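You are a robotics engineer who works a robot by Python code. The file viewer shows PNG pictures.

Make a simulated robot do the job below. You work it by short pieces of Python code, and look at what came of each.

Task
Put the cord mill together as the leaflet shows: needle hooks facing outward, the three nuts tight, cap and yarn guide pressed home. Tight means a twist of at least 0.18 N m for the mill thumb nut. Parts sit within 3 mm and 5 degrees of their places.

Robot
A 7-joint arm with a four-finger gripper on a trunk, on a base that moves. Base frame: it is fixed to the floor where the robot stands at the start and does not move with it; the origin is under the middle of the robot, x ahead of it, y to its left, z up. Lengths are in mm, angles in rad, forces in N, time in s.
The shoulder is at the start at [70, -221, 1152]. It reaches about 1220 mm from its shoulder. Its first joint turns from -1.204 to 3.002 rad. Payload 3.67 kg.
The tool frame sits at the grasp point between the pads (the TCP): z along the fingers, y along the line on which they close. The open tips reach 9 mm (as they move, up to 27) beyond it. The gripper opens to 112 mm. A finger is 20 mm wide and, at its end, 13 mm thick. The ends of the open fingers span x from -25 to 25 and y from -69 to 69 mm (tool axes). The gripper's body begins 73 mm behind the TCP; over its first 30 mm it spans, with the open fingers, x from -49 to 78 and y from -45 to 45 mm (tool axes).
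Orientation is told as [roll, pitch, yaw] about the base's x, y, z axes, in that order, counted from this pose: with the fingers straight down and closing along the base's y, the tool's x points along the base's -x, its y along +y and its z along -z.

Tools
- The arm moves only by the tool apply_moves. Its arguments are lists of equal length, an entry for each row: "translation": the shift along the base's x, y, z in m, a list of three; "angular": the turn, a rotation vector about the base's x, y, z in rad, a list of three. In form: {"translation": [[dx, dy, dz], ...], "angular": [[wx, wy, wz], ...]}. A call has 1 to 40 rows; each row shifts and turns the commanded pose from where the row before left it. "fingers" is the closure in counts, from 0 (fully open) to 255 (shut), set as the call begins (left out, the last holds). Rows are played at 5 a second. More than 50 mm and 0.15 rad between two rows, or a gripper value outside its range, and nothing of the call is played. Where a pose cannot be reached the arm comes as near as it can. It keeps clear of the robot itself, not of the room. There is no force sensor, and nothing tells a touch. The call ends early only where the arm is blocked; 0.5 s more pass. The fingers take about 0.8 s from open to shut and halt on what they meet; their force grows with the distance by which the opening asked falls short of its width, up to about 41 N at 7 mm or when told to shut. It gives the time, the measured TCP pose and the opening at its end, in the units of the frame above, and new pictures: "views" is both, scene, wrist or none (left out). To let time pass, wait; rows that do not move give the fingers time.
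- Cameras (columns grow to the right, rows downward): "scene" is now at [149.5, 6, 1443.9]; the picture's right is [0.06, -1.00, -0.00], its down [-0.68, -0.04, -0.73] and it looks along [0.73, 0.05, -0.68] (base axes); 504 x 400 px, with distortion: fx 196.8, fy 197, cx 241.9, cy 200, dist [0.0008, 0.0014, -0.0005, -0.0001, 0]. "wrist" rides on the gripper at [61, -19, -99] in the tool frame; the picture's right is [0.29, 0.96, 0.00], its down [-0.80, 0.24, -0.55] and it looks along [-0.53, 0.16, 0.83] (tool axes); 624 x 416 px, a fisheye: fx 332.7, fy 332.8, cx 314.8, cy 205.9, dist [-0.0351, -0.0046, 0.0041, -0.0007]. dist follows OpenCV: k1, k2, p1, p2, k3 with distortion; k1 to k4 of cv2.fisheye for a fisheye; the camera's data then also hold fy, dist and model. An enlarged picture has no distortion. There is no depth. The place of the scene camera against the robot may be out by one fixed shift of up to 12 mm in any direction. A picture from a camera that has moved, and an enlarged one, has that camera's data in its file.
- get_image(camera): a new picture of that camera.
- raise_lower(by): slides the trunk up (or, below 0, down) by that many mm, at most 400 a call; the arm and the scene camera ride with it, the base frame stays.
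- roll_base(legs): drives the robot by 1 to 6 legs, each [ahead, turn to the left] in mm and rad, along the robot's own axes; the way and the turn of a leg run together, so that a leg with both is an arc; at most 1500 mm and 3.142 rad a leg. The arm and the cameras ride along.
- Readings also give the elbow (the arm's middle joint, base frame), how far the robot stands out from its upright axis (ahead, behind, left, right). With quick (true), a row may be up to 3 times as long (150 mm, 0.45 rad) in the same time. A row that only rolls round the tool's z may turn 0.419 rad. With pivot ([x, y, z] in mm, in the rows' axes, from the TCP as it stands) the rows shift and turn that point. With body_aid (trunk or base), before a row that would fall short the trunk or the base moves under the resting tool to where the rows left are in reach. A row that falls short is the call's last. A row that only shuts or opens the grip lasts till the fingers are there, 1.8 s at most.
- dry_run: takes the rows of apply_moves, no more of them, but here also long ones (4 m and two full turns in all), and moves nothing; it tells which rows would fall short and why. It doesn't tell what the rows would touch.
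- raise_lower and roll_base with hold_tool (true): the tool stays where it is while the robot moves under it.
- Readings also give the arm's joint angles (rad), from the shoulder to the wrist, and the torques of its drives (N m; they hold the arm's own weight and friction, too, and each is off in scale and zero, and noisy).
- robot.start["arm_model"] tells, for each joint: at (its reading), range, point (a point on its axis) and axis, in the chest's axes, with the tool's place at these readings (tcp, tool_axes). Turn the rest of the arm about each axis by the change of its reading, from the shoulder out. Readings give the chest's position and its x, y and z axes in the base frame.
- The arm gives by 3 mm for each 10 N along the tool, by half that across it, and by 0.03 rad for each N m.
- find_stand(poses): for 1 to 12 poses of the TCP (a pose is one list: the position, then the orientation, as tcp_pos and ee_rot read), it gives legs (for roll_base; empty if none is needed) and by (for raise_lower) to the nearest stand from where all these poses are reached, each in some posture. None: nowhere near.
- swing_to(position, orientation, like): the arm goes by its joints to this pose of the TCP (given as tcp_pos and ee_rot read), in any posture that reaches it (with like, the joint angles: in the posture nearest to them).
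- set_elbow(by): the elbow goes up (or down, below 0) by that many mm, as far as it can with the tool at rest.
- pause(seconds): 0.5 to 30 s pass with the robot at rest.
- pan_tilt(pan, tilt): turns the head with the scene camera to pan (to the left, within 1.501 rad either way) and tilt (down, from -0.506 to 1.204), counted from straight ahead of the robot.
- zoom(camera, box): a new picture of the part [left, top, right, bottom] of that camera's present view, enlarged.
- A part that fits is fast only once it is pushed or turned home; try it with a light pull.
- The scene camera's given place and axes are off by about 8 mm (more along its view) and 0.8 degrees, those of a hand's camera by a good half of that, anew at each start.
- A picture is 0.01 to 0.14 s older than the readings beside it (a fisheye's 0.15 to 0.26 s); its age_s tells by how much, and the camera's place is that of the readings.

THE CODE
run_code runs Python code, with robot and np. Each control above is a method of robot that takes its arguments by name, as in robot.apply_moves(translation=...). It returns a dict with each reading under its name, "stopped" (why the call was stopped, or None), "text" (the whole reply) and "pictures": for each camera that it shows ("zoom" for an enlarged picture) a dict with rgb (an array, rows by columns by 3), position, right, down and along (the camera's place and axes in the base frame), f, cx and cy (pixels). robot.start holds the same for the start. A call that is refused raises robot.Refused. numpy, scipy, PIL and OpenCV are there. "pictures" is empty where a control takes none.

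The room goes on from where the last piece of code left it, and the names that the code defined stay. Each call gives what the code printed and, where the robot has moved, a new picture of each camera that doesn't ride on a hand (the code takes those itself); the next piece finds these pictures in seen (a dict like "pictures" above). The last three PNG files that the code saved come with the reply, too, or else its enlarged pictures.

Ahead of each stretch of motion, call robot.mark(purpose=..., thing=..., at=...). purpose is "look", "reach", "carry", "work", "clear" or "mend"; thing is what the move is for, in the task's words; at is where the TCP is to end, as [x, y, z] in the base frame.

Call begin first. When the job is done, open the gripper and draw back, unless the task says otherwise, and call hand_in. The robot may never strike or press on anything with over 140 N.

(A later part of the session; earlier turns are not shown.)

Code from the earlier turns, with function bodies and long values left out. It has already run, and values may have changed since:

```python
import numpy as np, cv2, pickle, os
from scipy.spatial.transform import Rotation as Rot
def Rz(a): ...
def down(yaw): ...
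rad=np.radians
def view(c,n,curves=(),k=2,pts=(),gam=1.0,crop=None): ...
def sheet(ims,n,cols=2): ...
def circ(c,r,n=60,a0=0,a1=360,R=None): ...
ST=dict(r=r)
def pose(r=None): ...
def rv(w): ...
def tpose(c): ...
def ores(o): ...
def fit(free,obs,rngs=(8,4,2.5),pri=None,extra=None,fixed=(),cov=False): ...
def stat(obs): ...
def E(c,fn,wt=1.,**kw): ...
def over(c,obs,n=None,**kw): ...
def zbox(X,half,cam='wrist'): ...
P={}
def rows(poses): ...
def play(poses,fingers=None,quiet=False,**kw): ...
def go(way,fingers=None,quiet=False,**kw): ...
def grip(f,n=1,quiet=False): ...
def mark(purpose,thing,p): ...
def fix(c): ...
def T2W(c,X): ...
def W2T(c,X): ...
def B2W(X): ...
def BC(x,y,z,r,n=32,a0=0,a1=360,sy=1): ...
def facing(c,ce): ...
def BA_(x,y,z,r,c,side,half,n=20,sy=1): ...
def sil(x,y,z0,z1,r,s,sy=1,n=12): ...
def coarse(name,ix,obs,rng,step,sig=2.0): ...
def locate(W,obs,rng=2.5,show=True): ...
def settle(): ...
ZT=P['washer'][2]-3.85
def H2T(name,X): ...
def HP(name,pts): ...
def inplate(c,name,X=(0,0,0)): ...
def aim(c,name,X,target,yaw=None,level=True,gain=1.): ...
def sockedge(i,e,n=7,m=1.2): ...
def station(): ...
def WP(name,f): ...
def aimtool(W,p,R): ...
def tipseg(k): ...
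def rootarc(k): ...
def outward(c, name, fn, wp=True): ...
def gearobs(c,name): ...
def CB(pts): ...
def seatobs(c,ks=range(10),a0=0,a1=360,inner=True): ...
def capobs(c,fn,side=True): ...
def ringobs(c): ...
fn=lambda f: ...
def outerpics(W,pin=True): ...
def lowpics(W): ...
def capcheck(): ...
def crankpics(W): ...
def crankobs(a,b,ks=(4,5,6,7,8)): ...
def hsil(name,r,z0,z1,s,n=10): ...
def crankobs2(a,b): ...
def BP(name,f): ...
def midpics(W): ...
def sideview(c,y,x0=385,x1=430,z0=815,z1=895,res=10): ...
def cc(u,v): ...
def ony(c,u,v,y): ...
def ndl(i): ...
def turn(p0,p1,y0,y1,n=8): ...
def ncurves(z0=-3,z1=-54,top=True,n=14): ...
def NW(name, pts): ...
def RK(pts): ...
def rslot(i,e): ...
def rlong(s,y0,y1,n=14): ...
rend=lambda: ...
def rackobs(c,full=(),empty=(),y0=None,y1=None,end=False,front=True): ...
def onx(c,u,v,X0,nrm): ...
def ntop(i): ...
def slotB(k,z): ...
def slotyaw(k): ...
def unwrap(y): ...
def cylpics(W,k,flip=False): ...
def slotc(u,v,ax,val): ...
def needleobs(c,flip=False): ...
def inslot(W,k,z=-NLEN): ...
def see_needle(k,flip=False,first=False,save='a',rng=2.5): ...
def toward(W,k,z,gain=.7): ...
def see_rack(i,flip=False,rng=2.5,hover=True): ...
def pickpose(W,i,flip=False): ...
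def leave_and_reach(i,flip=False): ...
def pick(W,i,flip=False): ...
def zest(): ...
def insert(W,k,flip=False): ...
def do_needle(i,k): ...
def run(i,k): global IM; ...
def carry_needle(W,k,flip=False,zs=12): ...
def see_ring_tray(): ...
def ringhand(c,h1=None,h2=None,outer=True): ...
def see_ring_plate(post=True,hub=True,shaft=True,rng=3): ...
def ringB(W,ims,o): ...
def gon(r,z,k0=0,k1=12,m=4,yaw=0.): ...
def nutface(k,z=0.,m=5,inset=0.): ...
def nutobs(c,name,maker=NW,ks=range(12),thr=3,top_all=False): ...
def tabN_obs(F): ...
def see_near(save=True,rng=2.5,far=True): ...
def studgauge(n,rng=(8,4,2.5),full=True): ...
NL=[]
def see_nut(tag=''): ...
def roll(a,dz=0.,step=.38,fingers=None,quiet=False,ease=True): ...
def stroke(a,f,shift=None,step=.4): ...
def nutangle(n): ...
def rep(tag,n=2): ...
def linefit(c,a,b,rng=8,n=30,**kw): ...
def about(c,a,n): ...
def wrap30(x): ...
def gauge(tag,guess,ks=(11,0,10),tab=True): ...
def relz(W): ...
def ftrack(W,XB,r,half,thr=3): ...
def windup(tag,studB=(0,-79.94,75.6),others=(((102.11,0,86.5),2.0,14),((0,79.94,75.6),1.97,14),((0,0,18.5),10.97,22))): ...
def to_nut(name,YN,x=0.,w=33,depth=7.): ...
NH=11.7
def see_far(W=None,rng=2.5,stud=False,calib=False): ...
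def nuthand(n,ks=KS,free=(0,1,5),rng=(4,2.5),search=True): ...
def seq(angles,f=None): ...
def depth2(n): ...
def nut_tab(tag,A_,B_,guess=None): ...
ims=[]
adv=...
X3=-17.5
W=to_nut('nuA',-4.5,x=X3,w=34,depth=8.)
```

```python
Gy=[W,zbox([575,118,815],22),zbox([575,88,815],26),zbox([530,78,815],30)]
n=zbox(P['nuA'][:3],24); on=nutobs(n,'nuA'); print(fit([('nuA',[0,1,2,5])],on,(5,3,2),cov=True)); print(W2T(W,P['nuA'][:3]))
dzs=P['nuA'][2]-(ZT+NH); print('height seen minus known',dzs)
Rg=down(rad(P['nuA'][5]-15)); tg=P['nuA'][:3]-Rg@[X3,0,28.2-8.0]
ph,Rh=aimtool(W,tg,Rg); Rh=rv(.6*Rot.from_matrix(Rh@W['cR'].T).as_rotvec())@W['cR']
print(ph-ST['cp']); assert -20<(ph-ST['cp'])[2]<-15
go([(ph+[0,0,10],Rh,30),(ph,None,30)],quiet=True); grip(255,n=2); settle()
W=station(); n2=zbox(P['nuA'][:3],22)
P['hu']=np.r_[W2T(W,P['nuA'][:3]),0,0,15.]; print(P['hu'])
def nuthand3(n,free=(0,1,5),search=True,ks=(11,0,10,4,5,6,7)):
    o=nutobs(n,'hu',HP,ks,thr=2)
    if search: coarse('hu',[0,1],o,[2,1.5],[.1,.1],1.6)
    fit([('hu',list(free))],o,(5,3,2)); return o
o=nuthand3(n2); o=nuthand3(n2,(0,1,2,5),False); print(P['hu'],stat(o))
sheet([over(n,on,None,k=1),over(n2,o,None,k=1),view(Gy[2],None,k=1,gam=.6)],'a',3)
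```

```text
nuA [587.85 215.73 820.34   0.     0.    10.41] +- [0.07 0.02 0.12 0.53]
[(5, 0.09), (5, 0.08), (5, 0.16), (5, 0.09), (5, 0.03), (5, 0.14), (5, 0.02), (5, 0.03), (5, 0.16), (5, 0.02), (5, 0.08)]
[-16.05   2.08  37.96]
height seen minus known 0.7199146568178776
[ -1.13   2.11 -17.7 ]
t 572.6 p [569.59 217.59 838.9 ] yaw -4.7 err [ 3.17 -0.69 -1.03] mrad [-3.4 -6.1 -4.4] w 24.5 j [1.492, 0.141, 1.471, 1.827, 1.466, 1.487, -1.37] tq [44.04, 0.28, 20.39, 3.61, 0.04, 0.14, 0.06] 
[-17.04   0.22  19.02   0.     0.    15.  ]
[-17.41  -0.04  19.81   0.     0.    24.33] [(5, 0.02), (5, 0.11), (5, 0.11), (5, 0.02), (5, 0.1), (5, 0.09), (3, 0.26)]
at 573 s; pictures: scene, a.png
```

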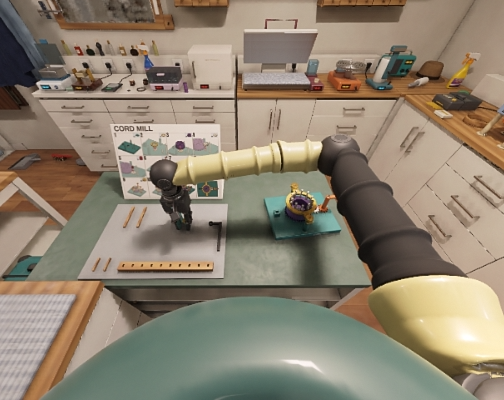

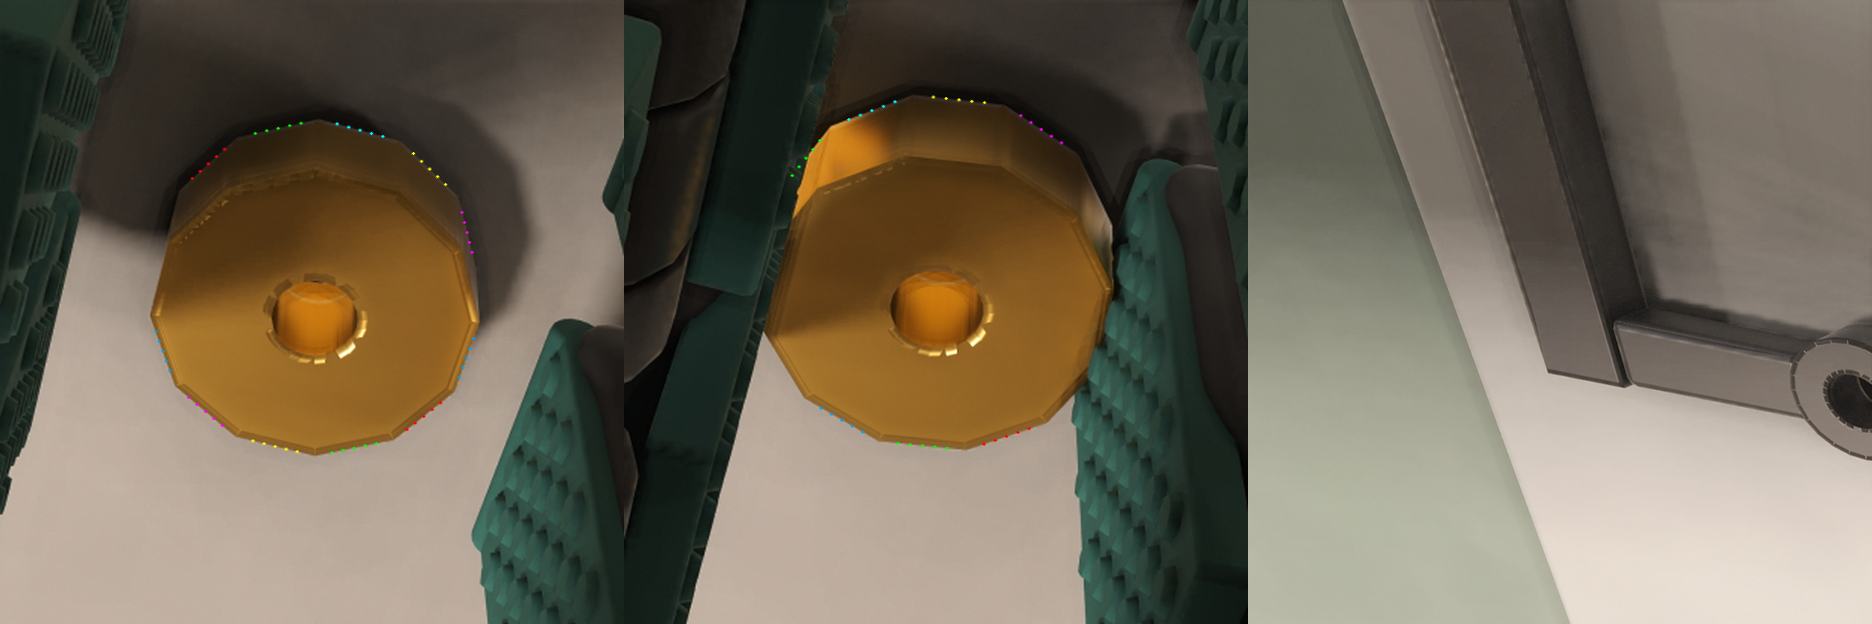

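```python
YP=P['B'][3]+90; Rg=down(rad(YP)); st=np.array([102.11,0,86.5])
tgB=B2W(st)-Rg@H2T('hu',[0,0,-NH]); hov=tgB-np.array([3.6,1.0,1.0])+[0,0,24]; print(tgB)
p=ST['cp'].copy()
way=[(p+[0,0,25],ST['cR'],80),(p+[5,-25,115],down(rad(-3)),180),(np.array([595,-40,1015.]),down(rad(2)),200),(hov+[-3,24,50],Rg,200),(hov+[0,0,36],Rg,100)]
cn=B2W(st)+[0,0,20]
ck=[(cn+Rz(-rad(a))@(tgB-B2W(st))*[1,1,0],down(rad(YP-a))) for a in (0,60,120,180)]
tr,an=rows([(np.array(a[0],float),a[1]) for a in way+ck]); tx=robot.dry_run(translation=tr,angular=an)['text']; print(tx)
assert 'every row' in tx
mark('carry','nut',tgB)
go(way,acc=3,quiet=True); go([(hov,None,55)]); settle()
W=station(); n=zbox(T2W(W,P['hu'][:3]),22); F=zbox(B2W([102,0,62]),30)
o=nuthand3(n); print(P['hu'],stat(o))
sheet([over(n,o,None,k=1),view(F,None,[BC('shx',0,'shz',2.)(F),BC('shx',0,76,7.5)(F),BC('shx',0,76.5,3.)(F)],k=1),view(W,None,k=1)],'a',3)
```

```text
[ 609.66 -320.09  941.75]
every row is in reach
t 580.3 p [ 610.18 -321.31  964.2 ] yaw 7.5 err [ 4.13 -0.23 -0.55] mrad [2.6 3.4 0.1] w 24.5 j [1.613, 1.18, 1.609, 2.133, 1.627, 1.627, -2.323] tq [29.64, 1.3, 19.06, 1.83, -0.1, 0.12, -0.1] 
[-17.43  -0.04  19.81   0.     0.    24.16] [(5, 0.2), (5, 0.07), (5, 0.22), (5, 0.28), (5, 0.12), (5, 0.04), (3, 0.07)]
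at 581 s; pictures: scene, a.png
```

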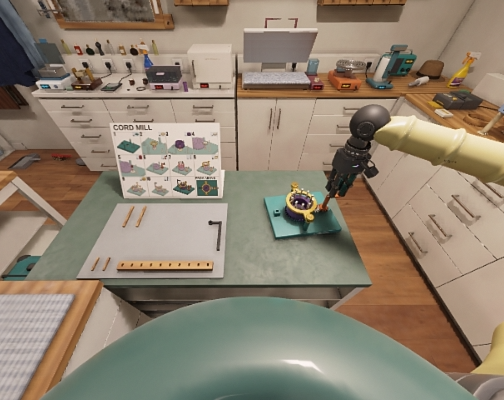

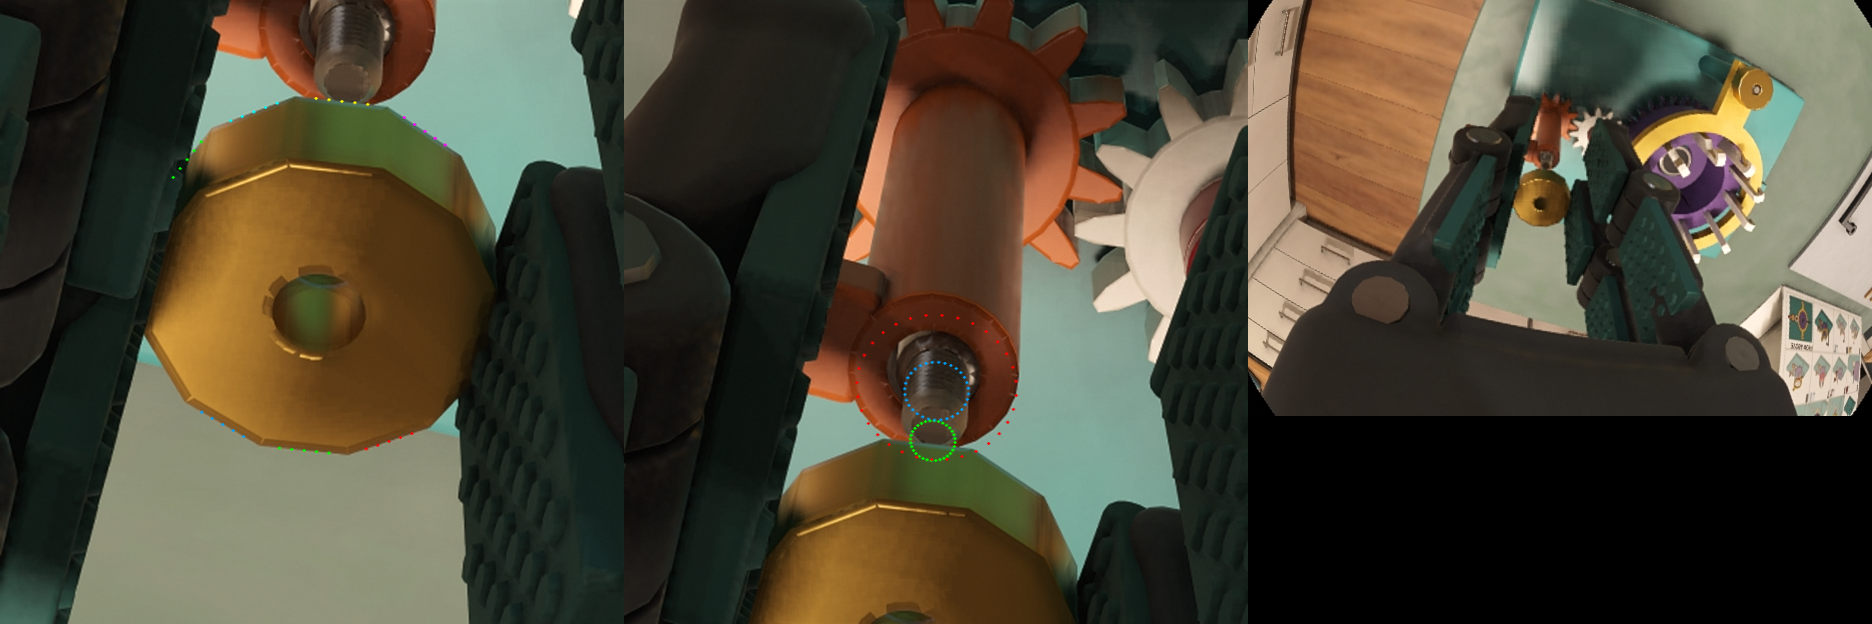

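```python
P['ckt']=np.array([102.11,0,74.5,7.7]); P['ckf']=np.array([102.11,0,14.1,7.8])
def see_shaft(W=None,rng=2.5,tip=False,calib=False):
    W=W or station(); n=zbox(T2W(W,P['hu'][:3]),22); F=zbox(B2W([102,0,52]),30); N=zbox(B2W([0,-80,55]),34)
    oh=nuthand3(n,search=False); s1=stat(oh)
    o=[E(N,BC(0,'py','sz','srt',20,sy=-1),thr=2,near=.3,wt=1.3),E(N,BA_(0,'py',0,'pr',N,0,60,16,sy=-1),thr=2)]
    if tip: o+=[E(F,BC('shx',0,'shz',2.,20),thr=1.5,near=.3,wt=1.5)]+[E(F,sil('shx',0,78,84,2.95,s,n=8),thr=2,near=.3) for s in (1,-1)]
    a=facing(F,np.array([102,0,40.]))
    oc=[E(F,lambda c:B2W(circ(P['ckf'][:3],P['ckf'][3],14,a-60,a+60)),thr=2,near=.3)]
    oc+=[E(F,lambda c,s=s:sil(P['ckf'][0],P['ckf'][1],20,60,P['ckf'][3],s)(c),thr=3,near=.3) for s in (1,-1)]
    if tip: oc+=[E(F,lambda c:B2W(circ(P['ckt'][:3],P['ckt'][3],24,a-80,a+110)),thr=2,near=.3)]
    locate(W,o+([] if calib else oc),rng)
    if calib: coarse('ckt',[2],oc[3:],3,.1); fit([('ckf',[0,2,3]),('ckt',[0,2,3])],oc,(8,4,2.5)); print(P['ckf'],P['ckt'])
    print(stat(o+oc),'hu',P['hu'],s1); print('nut foot',inplate(W,'hu',[0,0,-NH]))
    return W,[over(n,oh,None,k=1),over(F,o+oc,None,k=1),over(N,o,None,k=1)]
W,ims=see_shaft(W,tip=True,calib=True); sheet(ims,'a',3)
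# knob, from the view taken at the near nut
Wk=[e for e in NL if e[0]=='open'][0][1]; Wk2=[e for e in NL if e[0]=='hold'][0][1]; fix(Wk)
sk=zbox(B2W([125,0,90]),45,'scene')
kn=lambda c:[B2W(circ([144,0,102],8,24)),B2W(circ([144,0,76],8,24)),B2W(circ([102.1,0,86.5],2,12))]
sheet([view(Wk,None,kn(Wk),k=4,crop=(500,130,624,290)),view(sk,None,kn(sk),k=1.6)],'b',2)
```

```text
loc n580.8 vis-cmd [ 4.87  0.62 -0.38] [2.23 2.28 0.22] pts 70 res 0.30 max 0.67
[102.11   0.    15.28   7.93] [102.58   0.    76.11   7.97]
[(20, 0.12), (15, 0.67), (19, 0.4), (8, 0.14), (8, 0.3), (14, 0.66), (10, 1.13), (12, 1.07), (24, 0.3)] hu [-17.43  -0.05  19.81   0.     0.    24.15] [(5, 0.18), (5, 0.07), (5, 0.2), (5, 0.29), (5, 0.12), (5, 0.04), (3, 0.09)]
nut foot (array([102.58,   1.18, 109.09]), array([2.51, 1.97]), np.float64(114.16324788262699))
at 581 s; pictures: a.png, b.png
```

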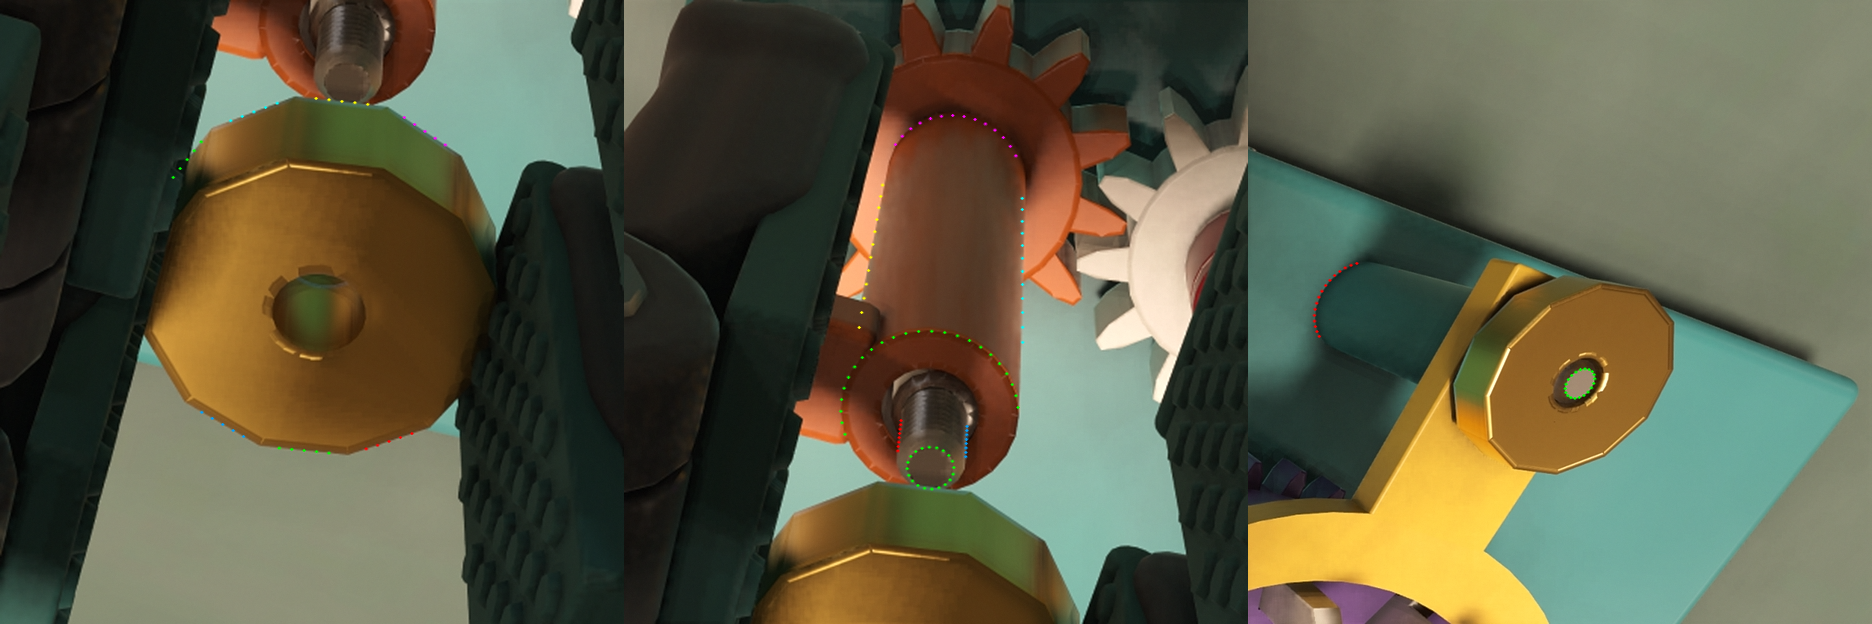

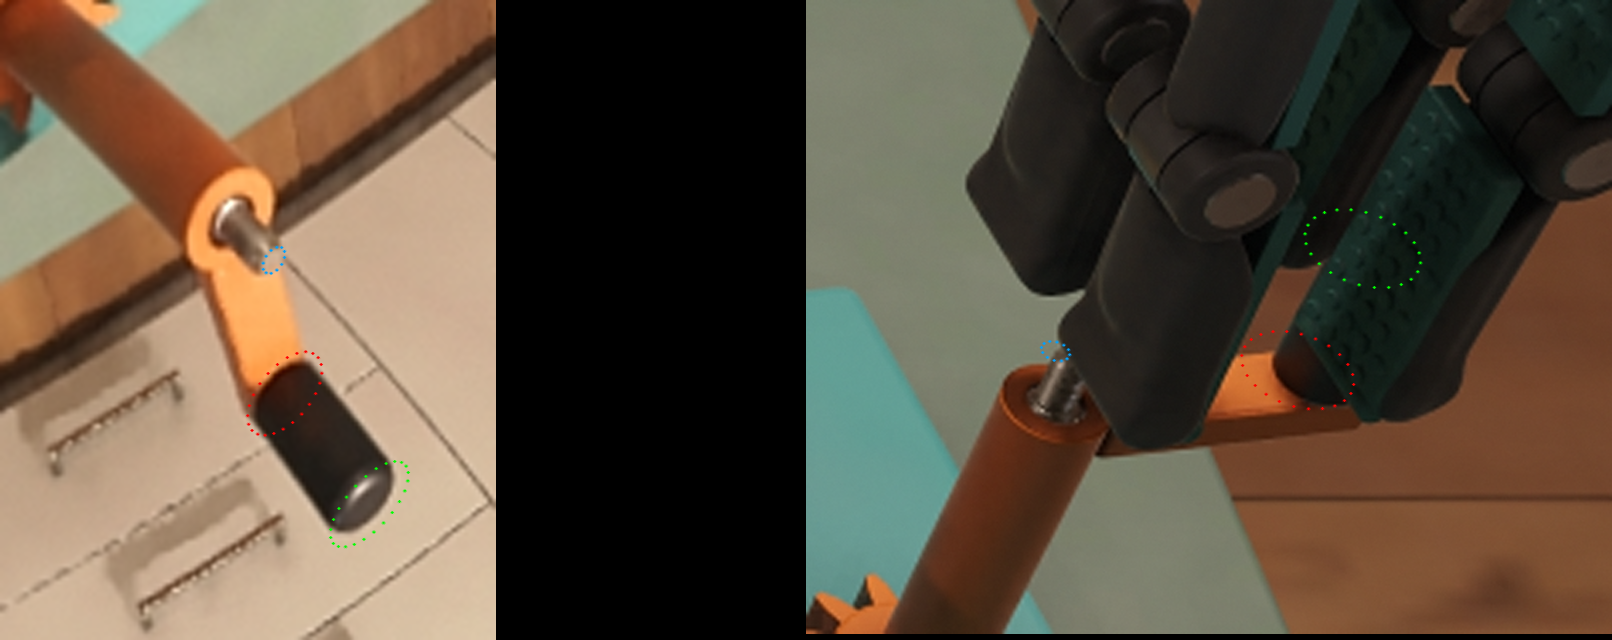

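```python
ph,Rh=aim(W,'hu',[0,0,-NH],[102.11,0,88.2]); Rh=rv(.5*Rot.from_matrix(Rh@W['cR'].T).as_rotvec())@W['cR']
ph=ST['cp']+(B2W([102.11,0,88.2])-(tpose(W)[0]+Rh@W['cR'].T@tpose(W)[1]@H2T('hu',[0,0,-NH])))
print(ph-ST['cp'])
go([(ph+[0,0,10],Rh,30),(ph,None,25)]);settle()
W,ims=see_shaft(); sheet(ims,'a',3)
```

```text
[ -1.26   0.35 -20.9 ]
t 582.1 p [ 607.53 -321.52  944.5 ] yaw 7.5 err [ 2.74 -0.78  0.65] mrad [3.7 4.5 0.1] w 24.5 j [1.595, 1.183, 1.587, 2.138, 1.6, 1.599, -2.321] tq [28.93, 0.18, 19.12, 1.62, -0.25, -0.09, -0.03] 
loc n582.6 vis-cmd [4.7  0.32 0.57] [2.45 3.58 0.02] pts 72 res 0.60 max 1.12
[(20, 0.09), (16, 0.6), (14, 0.41), (10, 1.12), (12, 0.98)] hu [-17.43  -0.06  19.81   0.     0.    24.11] [(5, 0.1), (5, 0.08), (5, 0.23), (5, 0.22), (5, 0.05), (5, 0.02), (3, 0.28)]
nut foot (array([102.38,  -0.25,  89.13]), array([1.65, 2.24]), np.float64(114.11044063213477))
at 583 s; pictures: scene, a.png
```

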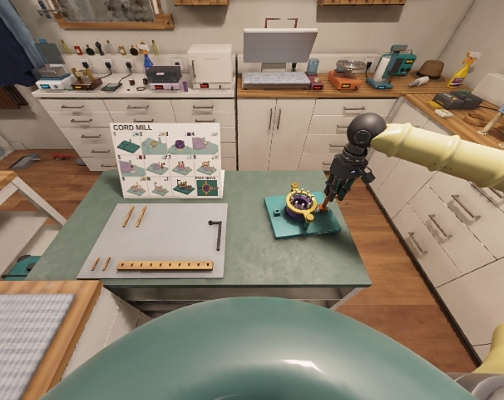

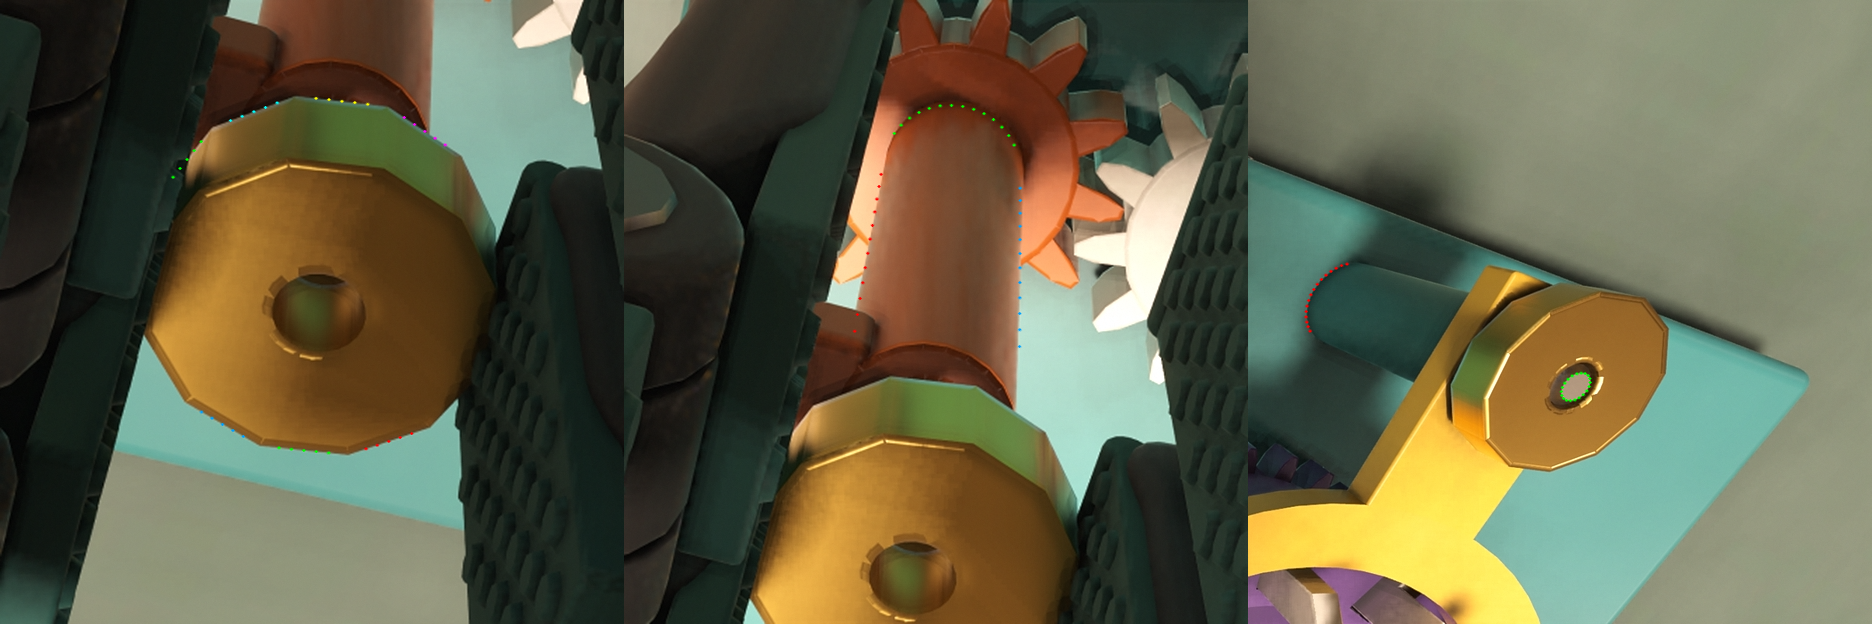

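```python
ph,_=aim(W,'hu',[0,0,-NH],[102.11,0,83.]); ph[:2]=ST['cp'][:2]+.7*(ph-ST['cp'])[:2]
go([(ph,None,12)],acc=1);settle()
W,ims=see_shaft(rng=3.5); q=inplate(W,'hu',[0,0,-NH])[0]
if q[2]<84.3 and np.hypot(q[0]-102.11,q[1])<1.2:
    ph,_=aim(W,'hu',[0,0,-NH],[102.11,0,77.8]); ph[:2]=ST['cp'][:2]+.4*(ph-ST['cp'])[:2]
    go([(ph,None,12)],acc=1);settle(); W,ims=see_shaft(rng=4)
sheet(ims,'a',3)
```

```text
t 583.5 p [ 606.86 -322.47  937.3 ] yaw 7.5 err [ 1.97 -1.98 -0.38] mrad [3.7 4.5 0.1] w 24.5 j [1.588, 1.183, 1.58, 2.14, 1.592, 1.59, -2.321] tq [29.5, 1.8, 19.29, 0.4, -0.31, -0.08, -0.1] 
loc n584.0 vis-cmd [4.36 0.33 0.51] [2.71 3.19 0.36] pts 70 res 0.77 max 1.16
[(20, 0.09), (15, 0.54), (13, 0.88), (10, 1.16), (12, 0.77)] hu [-17.43  -0.06  19.81   0.     0.    24.1 ] [(5, 0.11), (5, 0.05), (5, 0.19), (5, 0.24), (5, 0.12), (5, 0.03), (3, 0.25)]
nut foot (array([102.09,  -0.45,  82.9 ]), array([1.85, 1.82]), np.float64(114.12160637941761))
t 585.1 p [ 607.74 -321.16  935.2 ] yaw 7.7 err [ 2.69 -0.7   2.65] mrad [ 3.5 -1.6  2.1] w 24.5 j [1.587, 1.187, 1.576, 2.14, 1.587, 1.581, -2.323] tq [26.14, 2.02, 13.45, 0.25, -0.43, 0.31, 0.0] 
loc n585.6 vis-cmd [4.3  0.3  2.97] [ 3.47 -2.5   2.48] pts 71 res 0.83 max 0.98
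[(20, 0.06), (16, 0.52), (13, 0.94), (10, 0.98), (12, 0.83)] hu [-17.41  -0.07  19.81   0.     0.    23.97] [(5, 0.21), (5, 0.18), (5, 0.17), (5, 0.24), (5, 0.21), (5, 0.21), (3, 0.14)]
nut foot (array([102.07,  -0.2 ,  80.33]), array([ 1.87, -3.92]), np.float64(114.11285588926279))
at 586 s; pictures: scene, a.png
```

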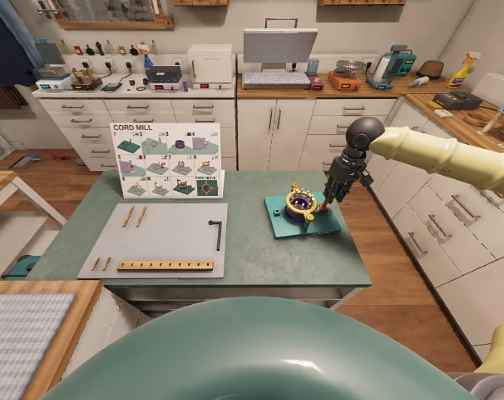

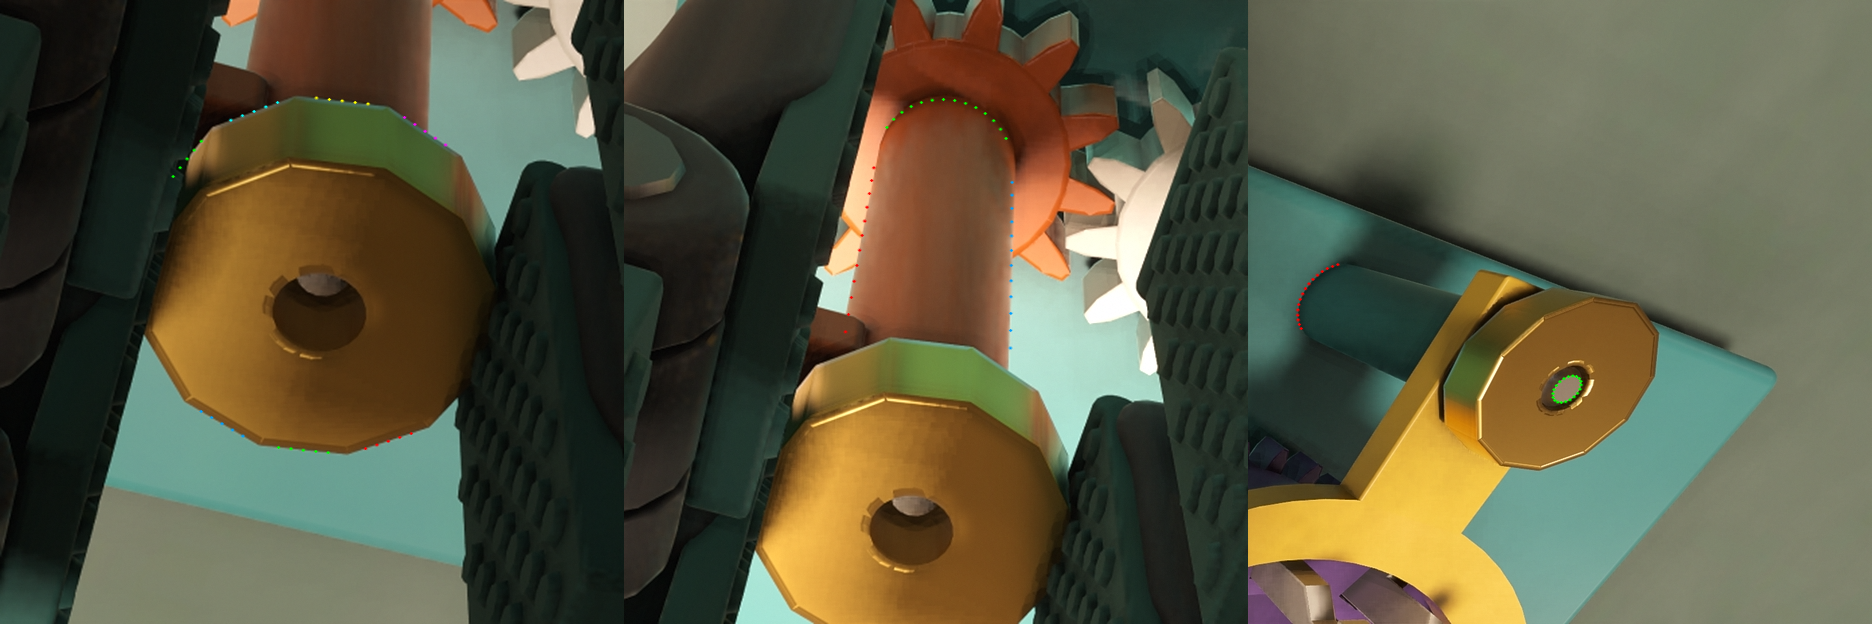

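```python
def depth3(n):
    sl=(62.7-P['hu'][0])/(102+P['hu'][2])
    P['rim']=np.r_[P['hu'][:2],P['hu'][2]+.3,3.25]; o1=[E(n,lambda c:T2W(c,circ(P['rim'][:3],P['rim'][3],30,-80,80)),thr=2,near=.5)]; fit([('rim',[0,1])],o1,(5,2.5,2))
    P['ft']=np.r_[P['rim'][:2],P['hu'][2]+P.get('dg',4.5)]; o2=[E(n,lambda c:T2W(c,circ(P['ft'],1.97,20,70,290)),thr=1.5)]; coarse('ft',[2],o2,1.6,.05,1.0); fit([('ft',[2])],o2,(3,2))
    P['dg']=P['ft'][2]-P['hu'][2]; return -P['dg'],o1+o2
def see3(tag):
    W=station(); n=zbox(T2W(W,P['hu'][:3]),22); best=None; h0=P['hu'].copy()
    for dy in (0,-8,8,15):
        P['hu']=h0.copy(); P['hu'][5]+=dy; o=nuthand3(n,ks=(11,0,10,4,5,6)); sc=sum(np.exp(-ores(x)**2).sum() for x in o)
        if best is None or sc>best[0]+1: best=(sc,P['hu'].copy(),o)
    P['hu']=best[1]; P['hu'][5]=(P['hu'][5]-9)%30+9; o=nutobs(n,'hu',HP,(11,0,10,4,5,6)); d,og=depth3(n); r=ST['r']
    print(tag,'hu',P['hu'][[0,1,2,5]],'score %.0f'%best[0],'depth %.2f'%d,'z err %.1f'%(pose()[0]-ST['cp'])[2],'tq7',r['joint torques'][6],'w',r['grip_width'])
    NL.append((tag,W,n)); return W,view(n,None,[x['fn'](n) for x in o+og],k=1)
P['dg']=5.2
W,i0=see3('3:0')
C3=ST['cp']+ST['cR']@np.array([-17.42,-.07,0])
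def swing(a,f=None,dz=0.,step=.148,c=None):
    c=C3 if c is None else c
    n=int(np.ceil(abs(rad(a))/step)); u=np.r_[.5,np.ones(n-1),.5]; u=np.cumsum(u)/u.sum(); p,R=ST['cp'].copy(),ST['cR'].copy()
    return play(([(p,R)] if f is not None else [])+[(c+Rz(-rad(a)*x)@(p-c)+[0,0,dz*x],Rz(-rad(a)*x)@R) for x in u],f)
mark('work','nut',B2W([102.11,17.4,108.]))
swing(180,dz=.4); settle(); P['dg']-=.5
W,i1=see3('3:180')
sheet([i0,i1,view(zbox(B2W([60,0,60]),130,'scene'),None,k=1.2)],'a',3)
```

```text
3:0 hu [-17.41  -0.07  19.81  23.92] score 28 depth -5.33 z err 2.7 tq7 -0.14 w 24.5
t 590.6 p [ 643.85 -316.15  934.8 ] yaw -172.5 err [ 4.25 -0.12  1.85] mrad [-5.1 -1.7 -0.5] w 23.9 j [1.691, 1.127, 1.501, 2.056, 1.632, 1.583, 0.792] tq [27.73, -1.39, 15.16, 2.89, 0.29, 0.62, 0.03] 
3:180 hu [-17.45  -0.07  19.81  23.37] score 30 depth -4.86 z err 1.9 tq7 -0.18 w 23.9
at 591 s; pictures: scene, a.png
```

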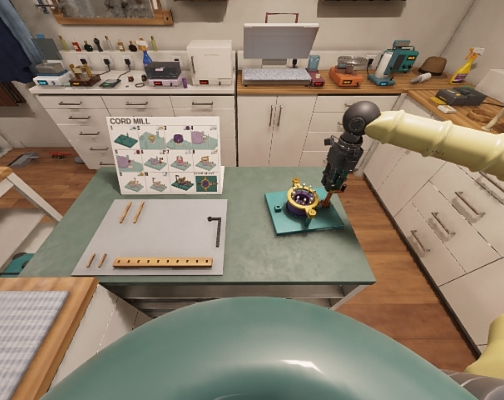

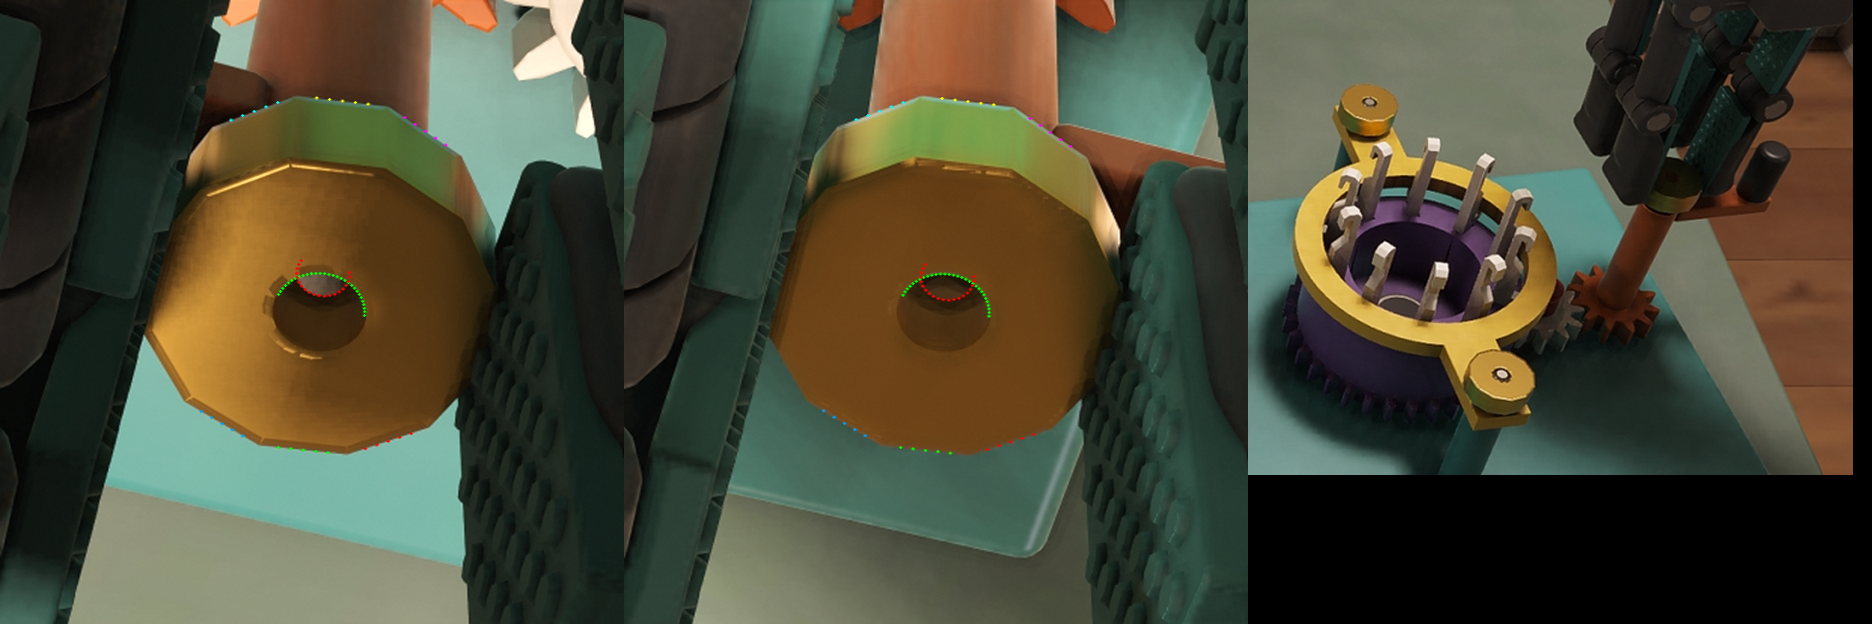

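```python
swing(-180,f=186); settle(); P['hu'][2]=18.6
W=station(); n=zbox(T2W(W,P['hu'][:3]),22); o=nuthand3(n,ks=(11,0,10,1,9,4,5,6,7,3)); o=nuthand3(n,(0,1,2,5),False,ks=(11,0,10,1,9,4,5,6,7,3)); print(P['hu'],stat(o)); print(depth3(n)[0])
sheet([over(n,o,None,k=1),view(zbox(B2W([60,0,60]),130,'scene'),None,k=1.5)],'a',2)
```

```text
t 596.5 p [ 606.6  -321.89  931.7 ] yaw 7.4 err [ 1.56 -1.42 -1.25] mrad [-1.9  0.7 -2.9] w 30.1 j [1.768, 1.18, 1.414, 2.142, 1.644, 1.553, -2.32] tq [29.55, -6.44, 19.04, -0.26, -0.21, 0.14, 0.13] 
[-18.26   0.05  17.57   0.     0.    23.34] [(5, 0.14), (5, 0.06), (5, 0.12), (5, 0.1), (5, 0.07), (5, 0.19), (5, 0.15), (5, 0.03), (5, 0.18), (5, 0.04)]
-4.85135306628246
at 597 s; pictures: scene, a.png
```

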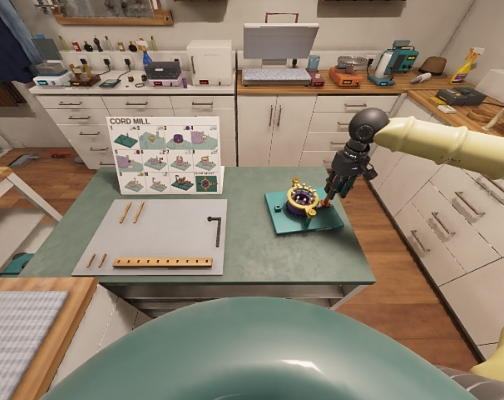

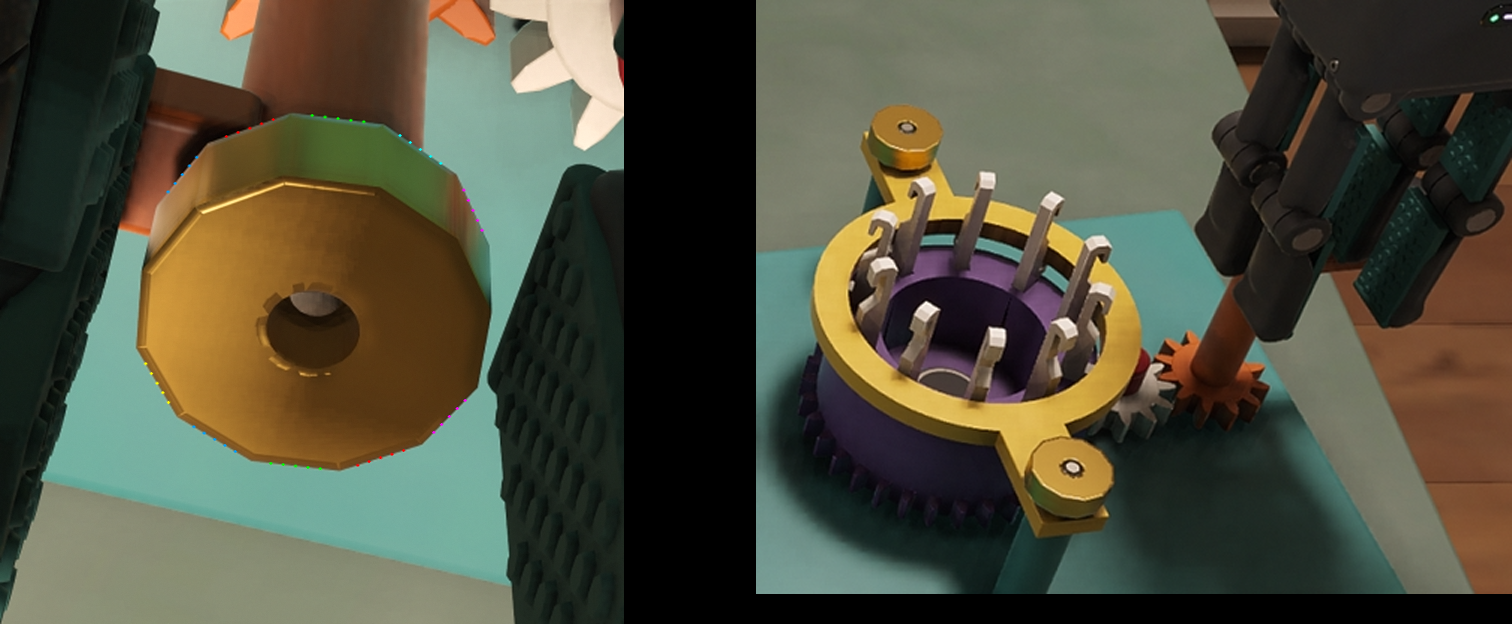

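```python
C3=ST['cp']+ST['cR']@np.array([-17.9,0,0])
swing(180,f=255); swing(-180,f=186); swing(180,f=255); settle()
P['hu']=np.array([-17.9,0,18.6,0,0,23.5]); P['dg']=3.85
W,i1=see3('3:540')
sheet([i1,view(zbox(B2W([60,0,60]),130,'scene'),None,k=1.5)],'a',2)
```

```text
t 602.4 p [ 643.44 -316.14  931.9 ] yaw -172.7 err [ 2.91 -0.38 -1.05] mrad [ 1.9 -0.7 -4.5] w 24.0 j [1.785, 1.122, 1.372, 2.054, 1.651, 1.522, 0.792] tq [31.4, -5.6, 18.72, 1.35, 0.33, 0.63, -0.14] 
t 608.0 p [ 607.1  -321.61  932.6 ] yaw 7.3 err [ 2.05 -1.14 -0.35] mrad [ 1.8 -3.8 -4.9] w 29.8 j [1.775, 1.182, 1.4, 2.142, 1.641, 1.539, -2.32] tq [30.54, -5.75, 18.13, 0.32, -0.14, 0.07, -0.09] 
t 613.3 p [ 643.7  -317.45  932.3 ] yaw -172.8 err [ 3.17 -1.69 -0.65] mrad [-1.1 -1.1 -6.5] w 23.9 j [1.796, 1.121, 1.358, 2.056, 1.651, 1.517, 0.794] tq [32.04, -4.28, 18.61, 0.69, 0.48, 0.88, -0.24] 
3:540 hu [-17.91  -0.01  18.6   23.03] score 21 depth -3.85 z err -0.6 tq7 -0.18 w 23.9
at 614 s; pictures: scene, a.png
```

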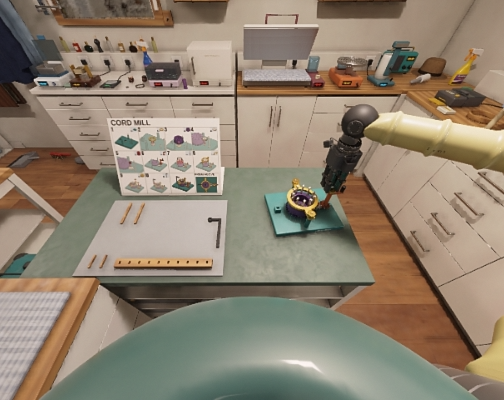

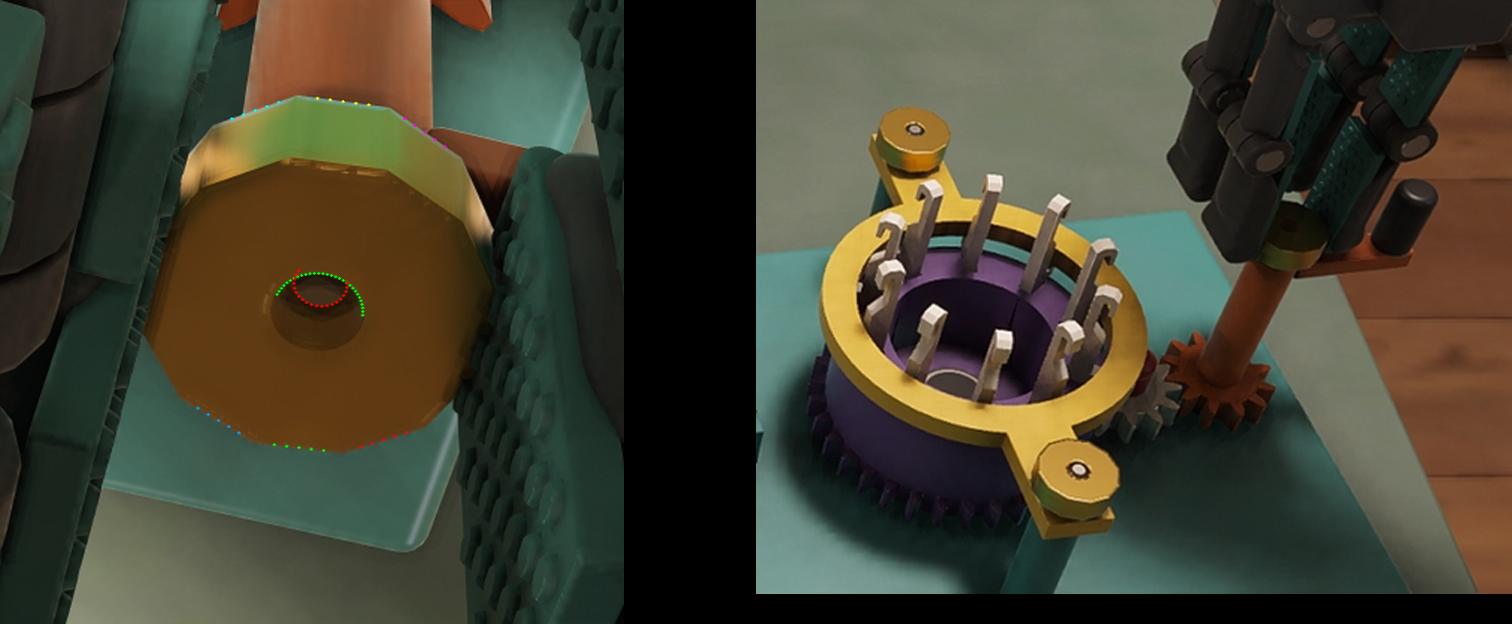

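```python
for k in range(3):
    swing(-180,f=186); swing(180,f=255,dz=-.15)
settle()
P['hu']=np.array([-17.9,0,19.6,0,0,23.]); P['dg']=2.35
W,i1=see3('3:1080')
sheet([i1,view(zbox(B2W([60,0,60]),130,'scene'),None,k=1.5)],'a',2)
```

```text
t 619.2 p [ 607.52 -321.2   931.7 ] yaw 7.5 err [ 2.47 -0.74 -1.25] mrad [ 0.4 -1.  -0.9] w 30.1 j [1.787, 1.178, 1.391, 2.138, 1.649, 1.543, -2.323] tq [29.62, -5.71, 18.25, 0.09, -0.22, -0.01, 0.01] 
t 624.7 p [ 643.45 -316.87  932.2 ] yaw -172.7 err [ 2.92 -1.1  -0.6 ] mrad [-1.2 -0.1 -3.5] w 23.9 j [1.822, 1.119, 1.335, 2.056, 1.662, 1.513, 0.792] tq [32.86, -6.32, 19.92, 1.49, 0.5, 0.21, -0.19] 
t 630.2 p [ 607.11 -321.92  932.  ] yaw 7.4 err [ 2.07 -1.46 -0.8 ] mrad [-2.5 -2.4 -2.9] w 30.1 j [1.82, 1.176, 1.36, 2.142, 1.655, 1.536, -2.32] tq [31.08, -4.51, 19.46, -1.65, -0.17, 0.1, -0.15] 
t 635.6 p [ 643.61 -316.29  932.4 ] yaw -172.7 err [ 3.08 -0.53 -0.25] mrad [ 3.  -1.6 -3.5] w 24.1 j [1.834, 1.119, 1.328, 2.056, 1.67, 1.511, 0.787] tq [32.01, -7.14, 19.49, 0.26, 0.19, 0.62, -0.1] 
t 641.0 p [ 607.58 -321.74  932.  ] yaw 7.3 err [ 2.54 -1.28 -0.65] mrad [ 1.9 -4.8 -4.9] w 30.2 j [1.794, 1.178, 1.377, 2.14, 1.646, 1.532, -2.321] tq [28.86, -5.73, 18.04, 0.22, -0.11, -0.07, 0.11] 
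t 646.4 p [ 643.76 -316.85  931.8 ] yaw -172.0 err [ 3.23 -1.09 -0.7 ] mrad [ 4.1 -2.4  8.5] w 24.5 j [1.836, 1.121, 1.326, 2.056, 1.672, 1.51, 0.775] tq [32.47, -6.3, 18.87, -0.15, 0.17, 0.39, 0.37] 
3:1080 hu [-17.35  -0.05  19.6   23.65] score 27 depth -2.32 z err -0.7 tq7 0.41 w 24.5
at 647 s; pictures: scene, a.png
```

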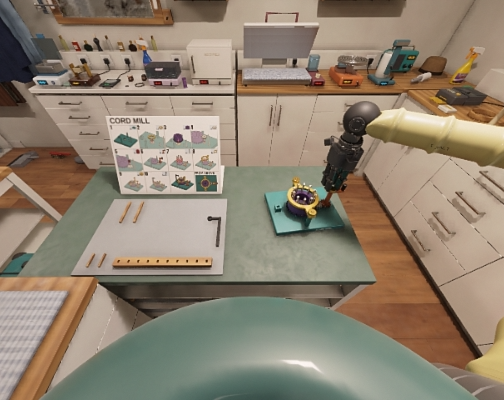

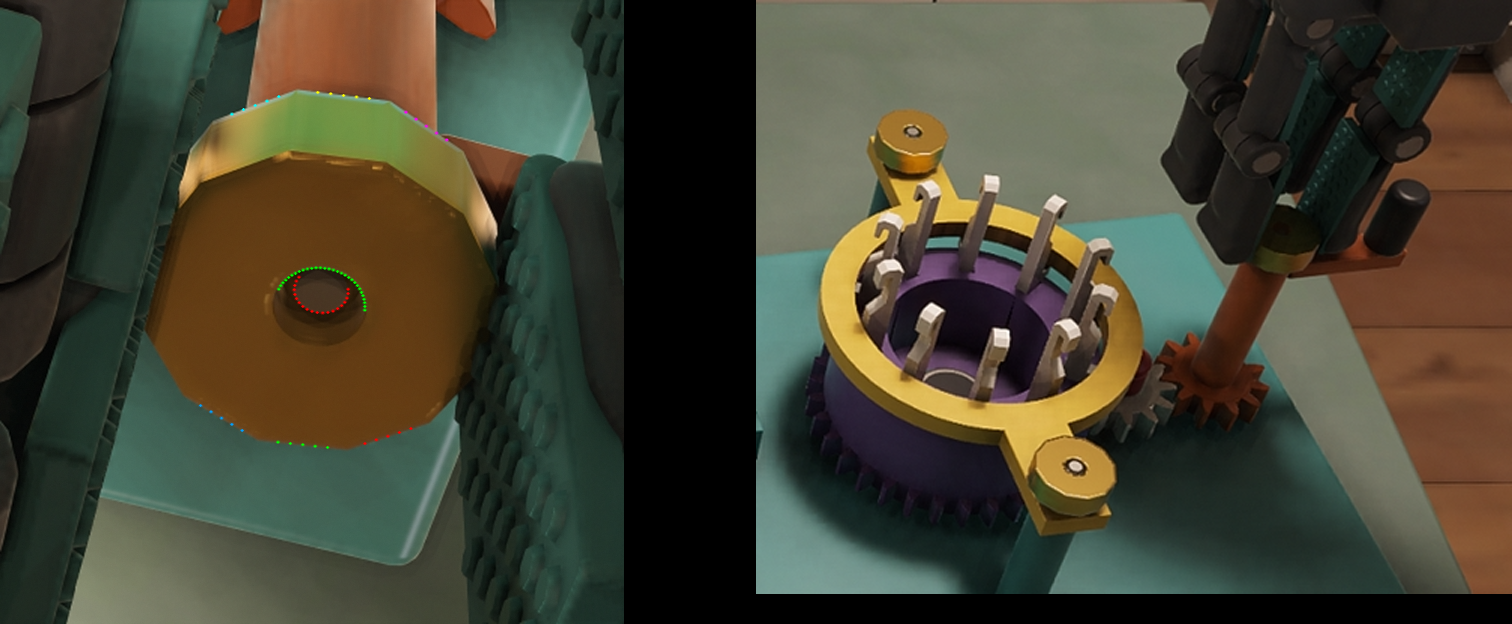

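```python
sc0=zbox(B2W([20,0,30]),170,'scene')
swing(10,step=.06); T=ST['r']['joint torques'][6]; settle()
W,i1=see3('3:1090'); print(T)
sc1=zbox(B2W([20,0,30]),170,'scene')
sheet([i1,view(sc0,None,k=1.2),view(sc1,None,k=1.2)],'a',3)
```

```text
t 648.0 p [ 642.5 -319.2  932.5] yaw 178.5 err [ 1.83 -0.32  0.  ] mrad [ 0.9  4.  17. ] w 25.6 j [1.845, 1.121, 1.316, 2.053, 1.677, 1.51, 0.935] tq [32.72, -6.33, 20.34, -0.12, -0.37, 0.0, 0.46] 
3:1090 hu [-16.87  -0.06  19.6   33.2 ] score 29 depth -2.37 z err 0.0 tq7 0.44 w 25.6
0.46
at 648 s; pictures: scene, a.png
```

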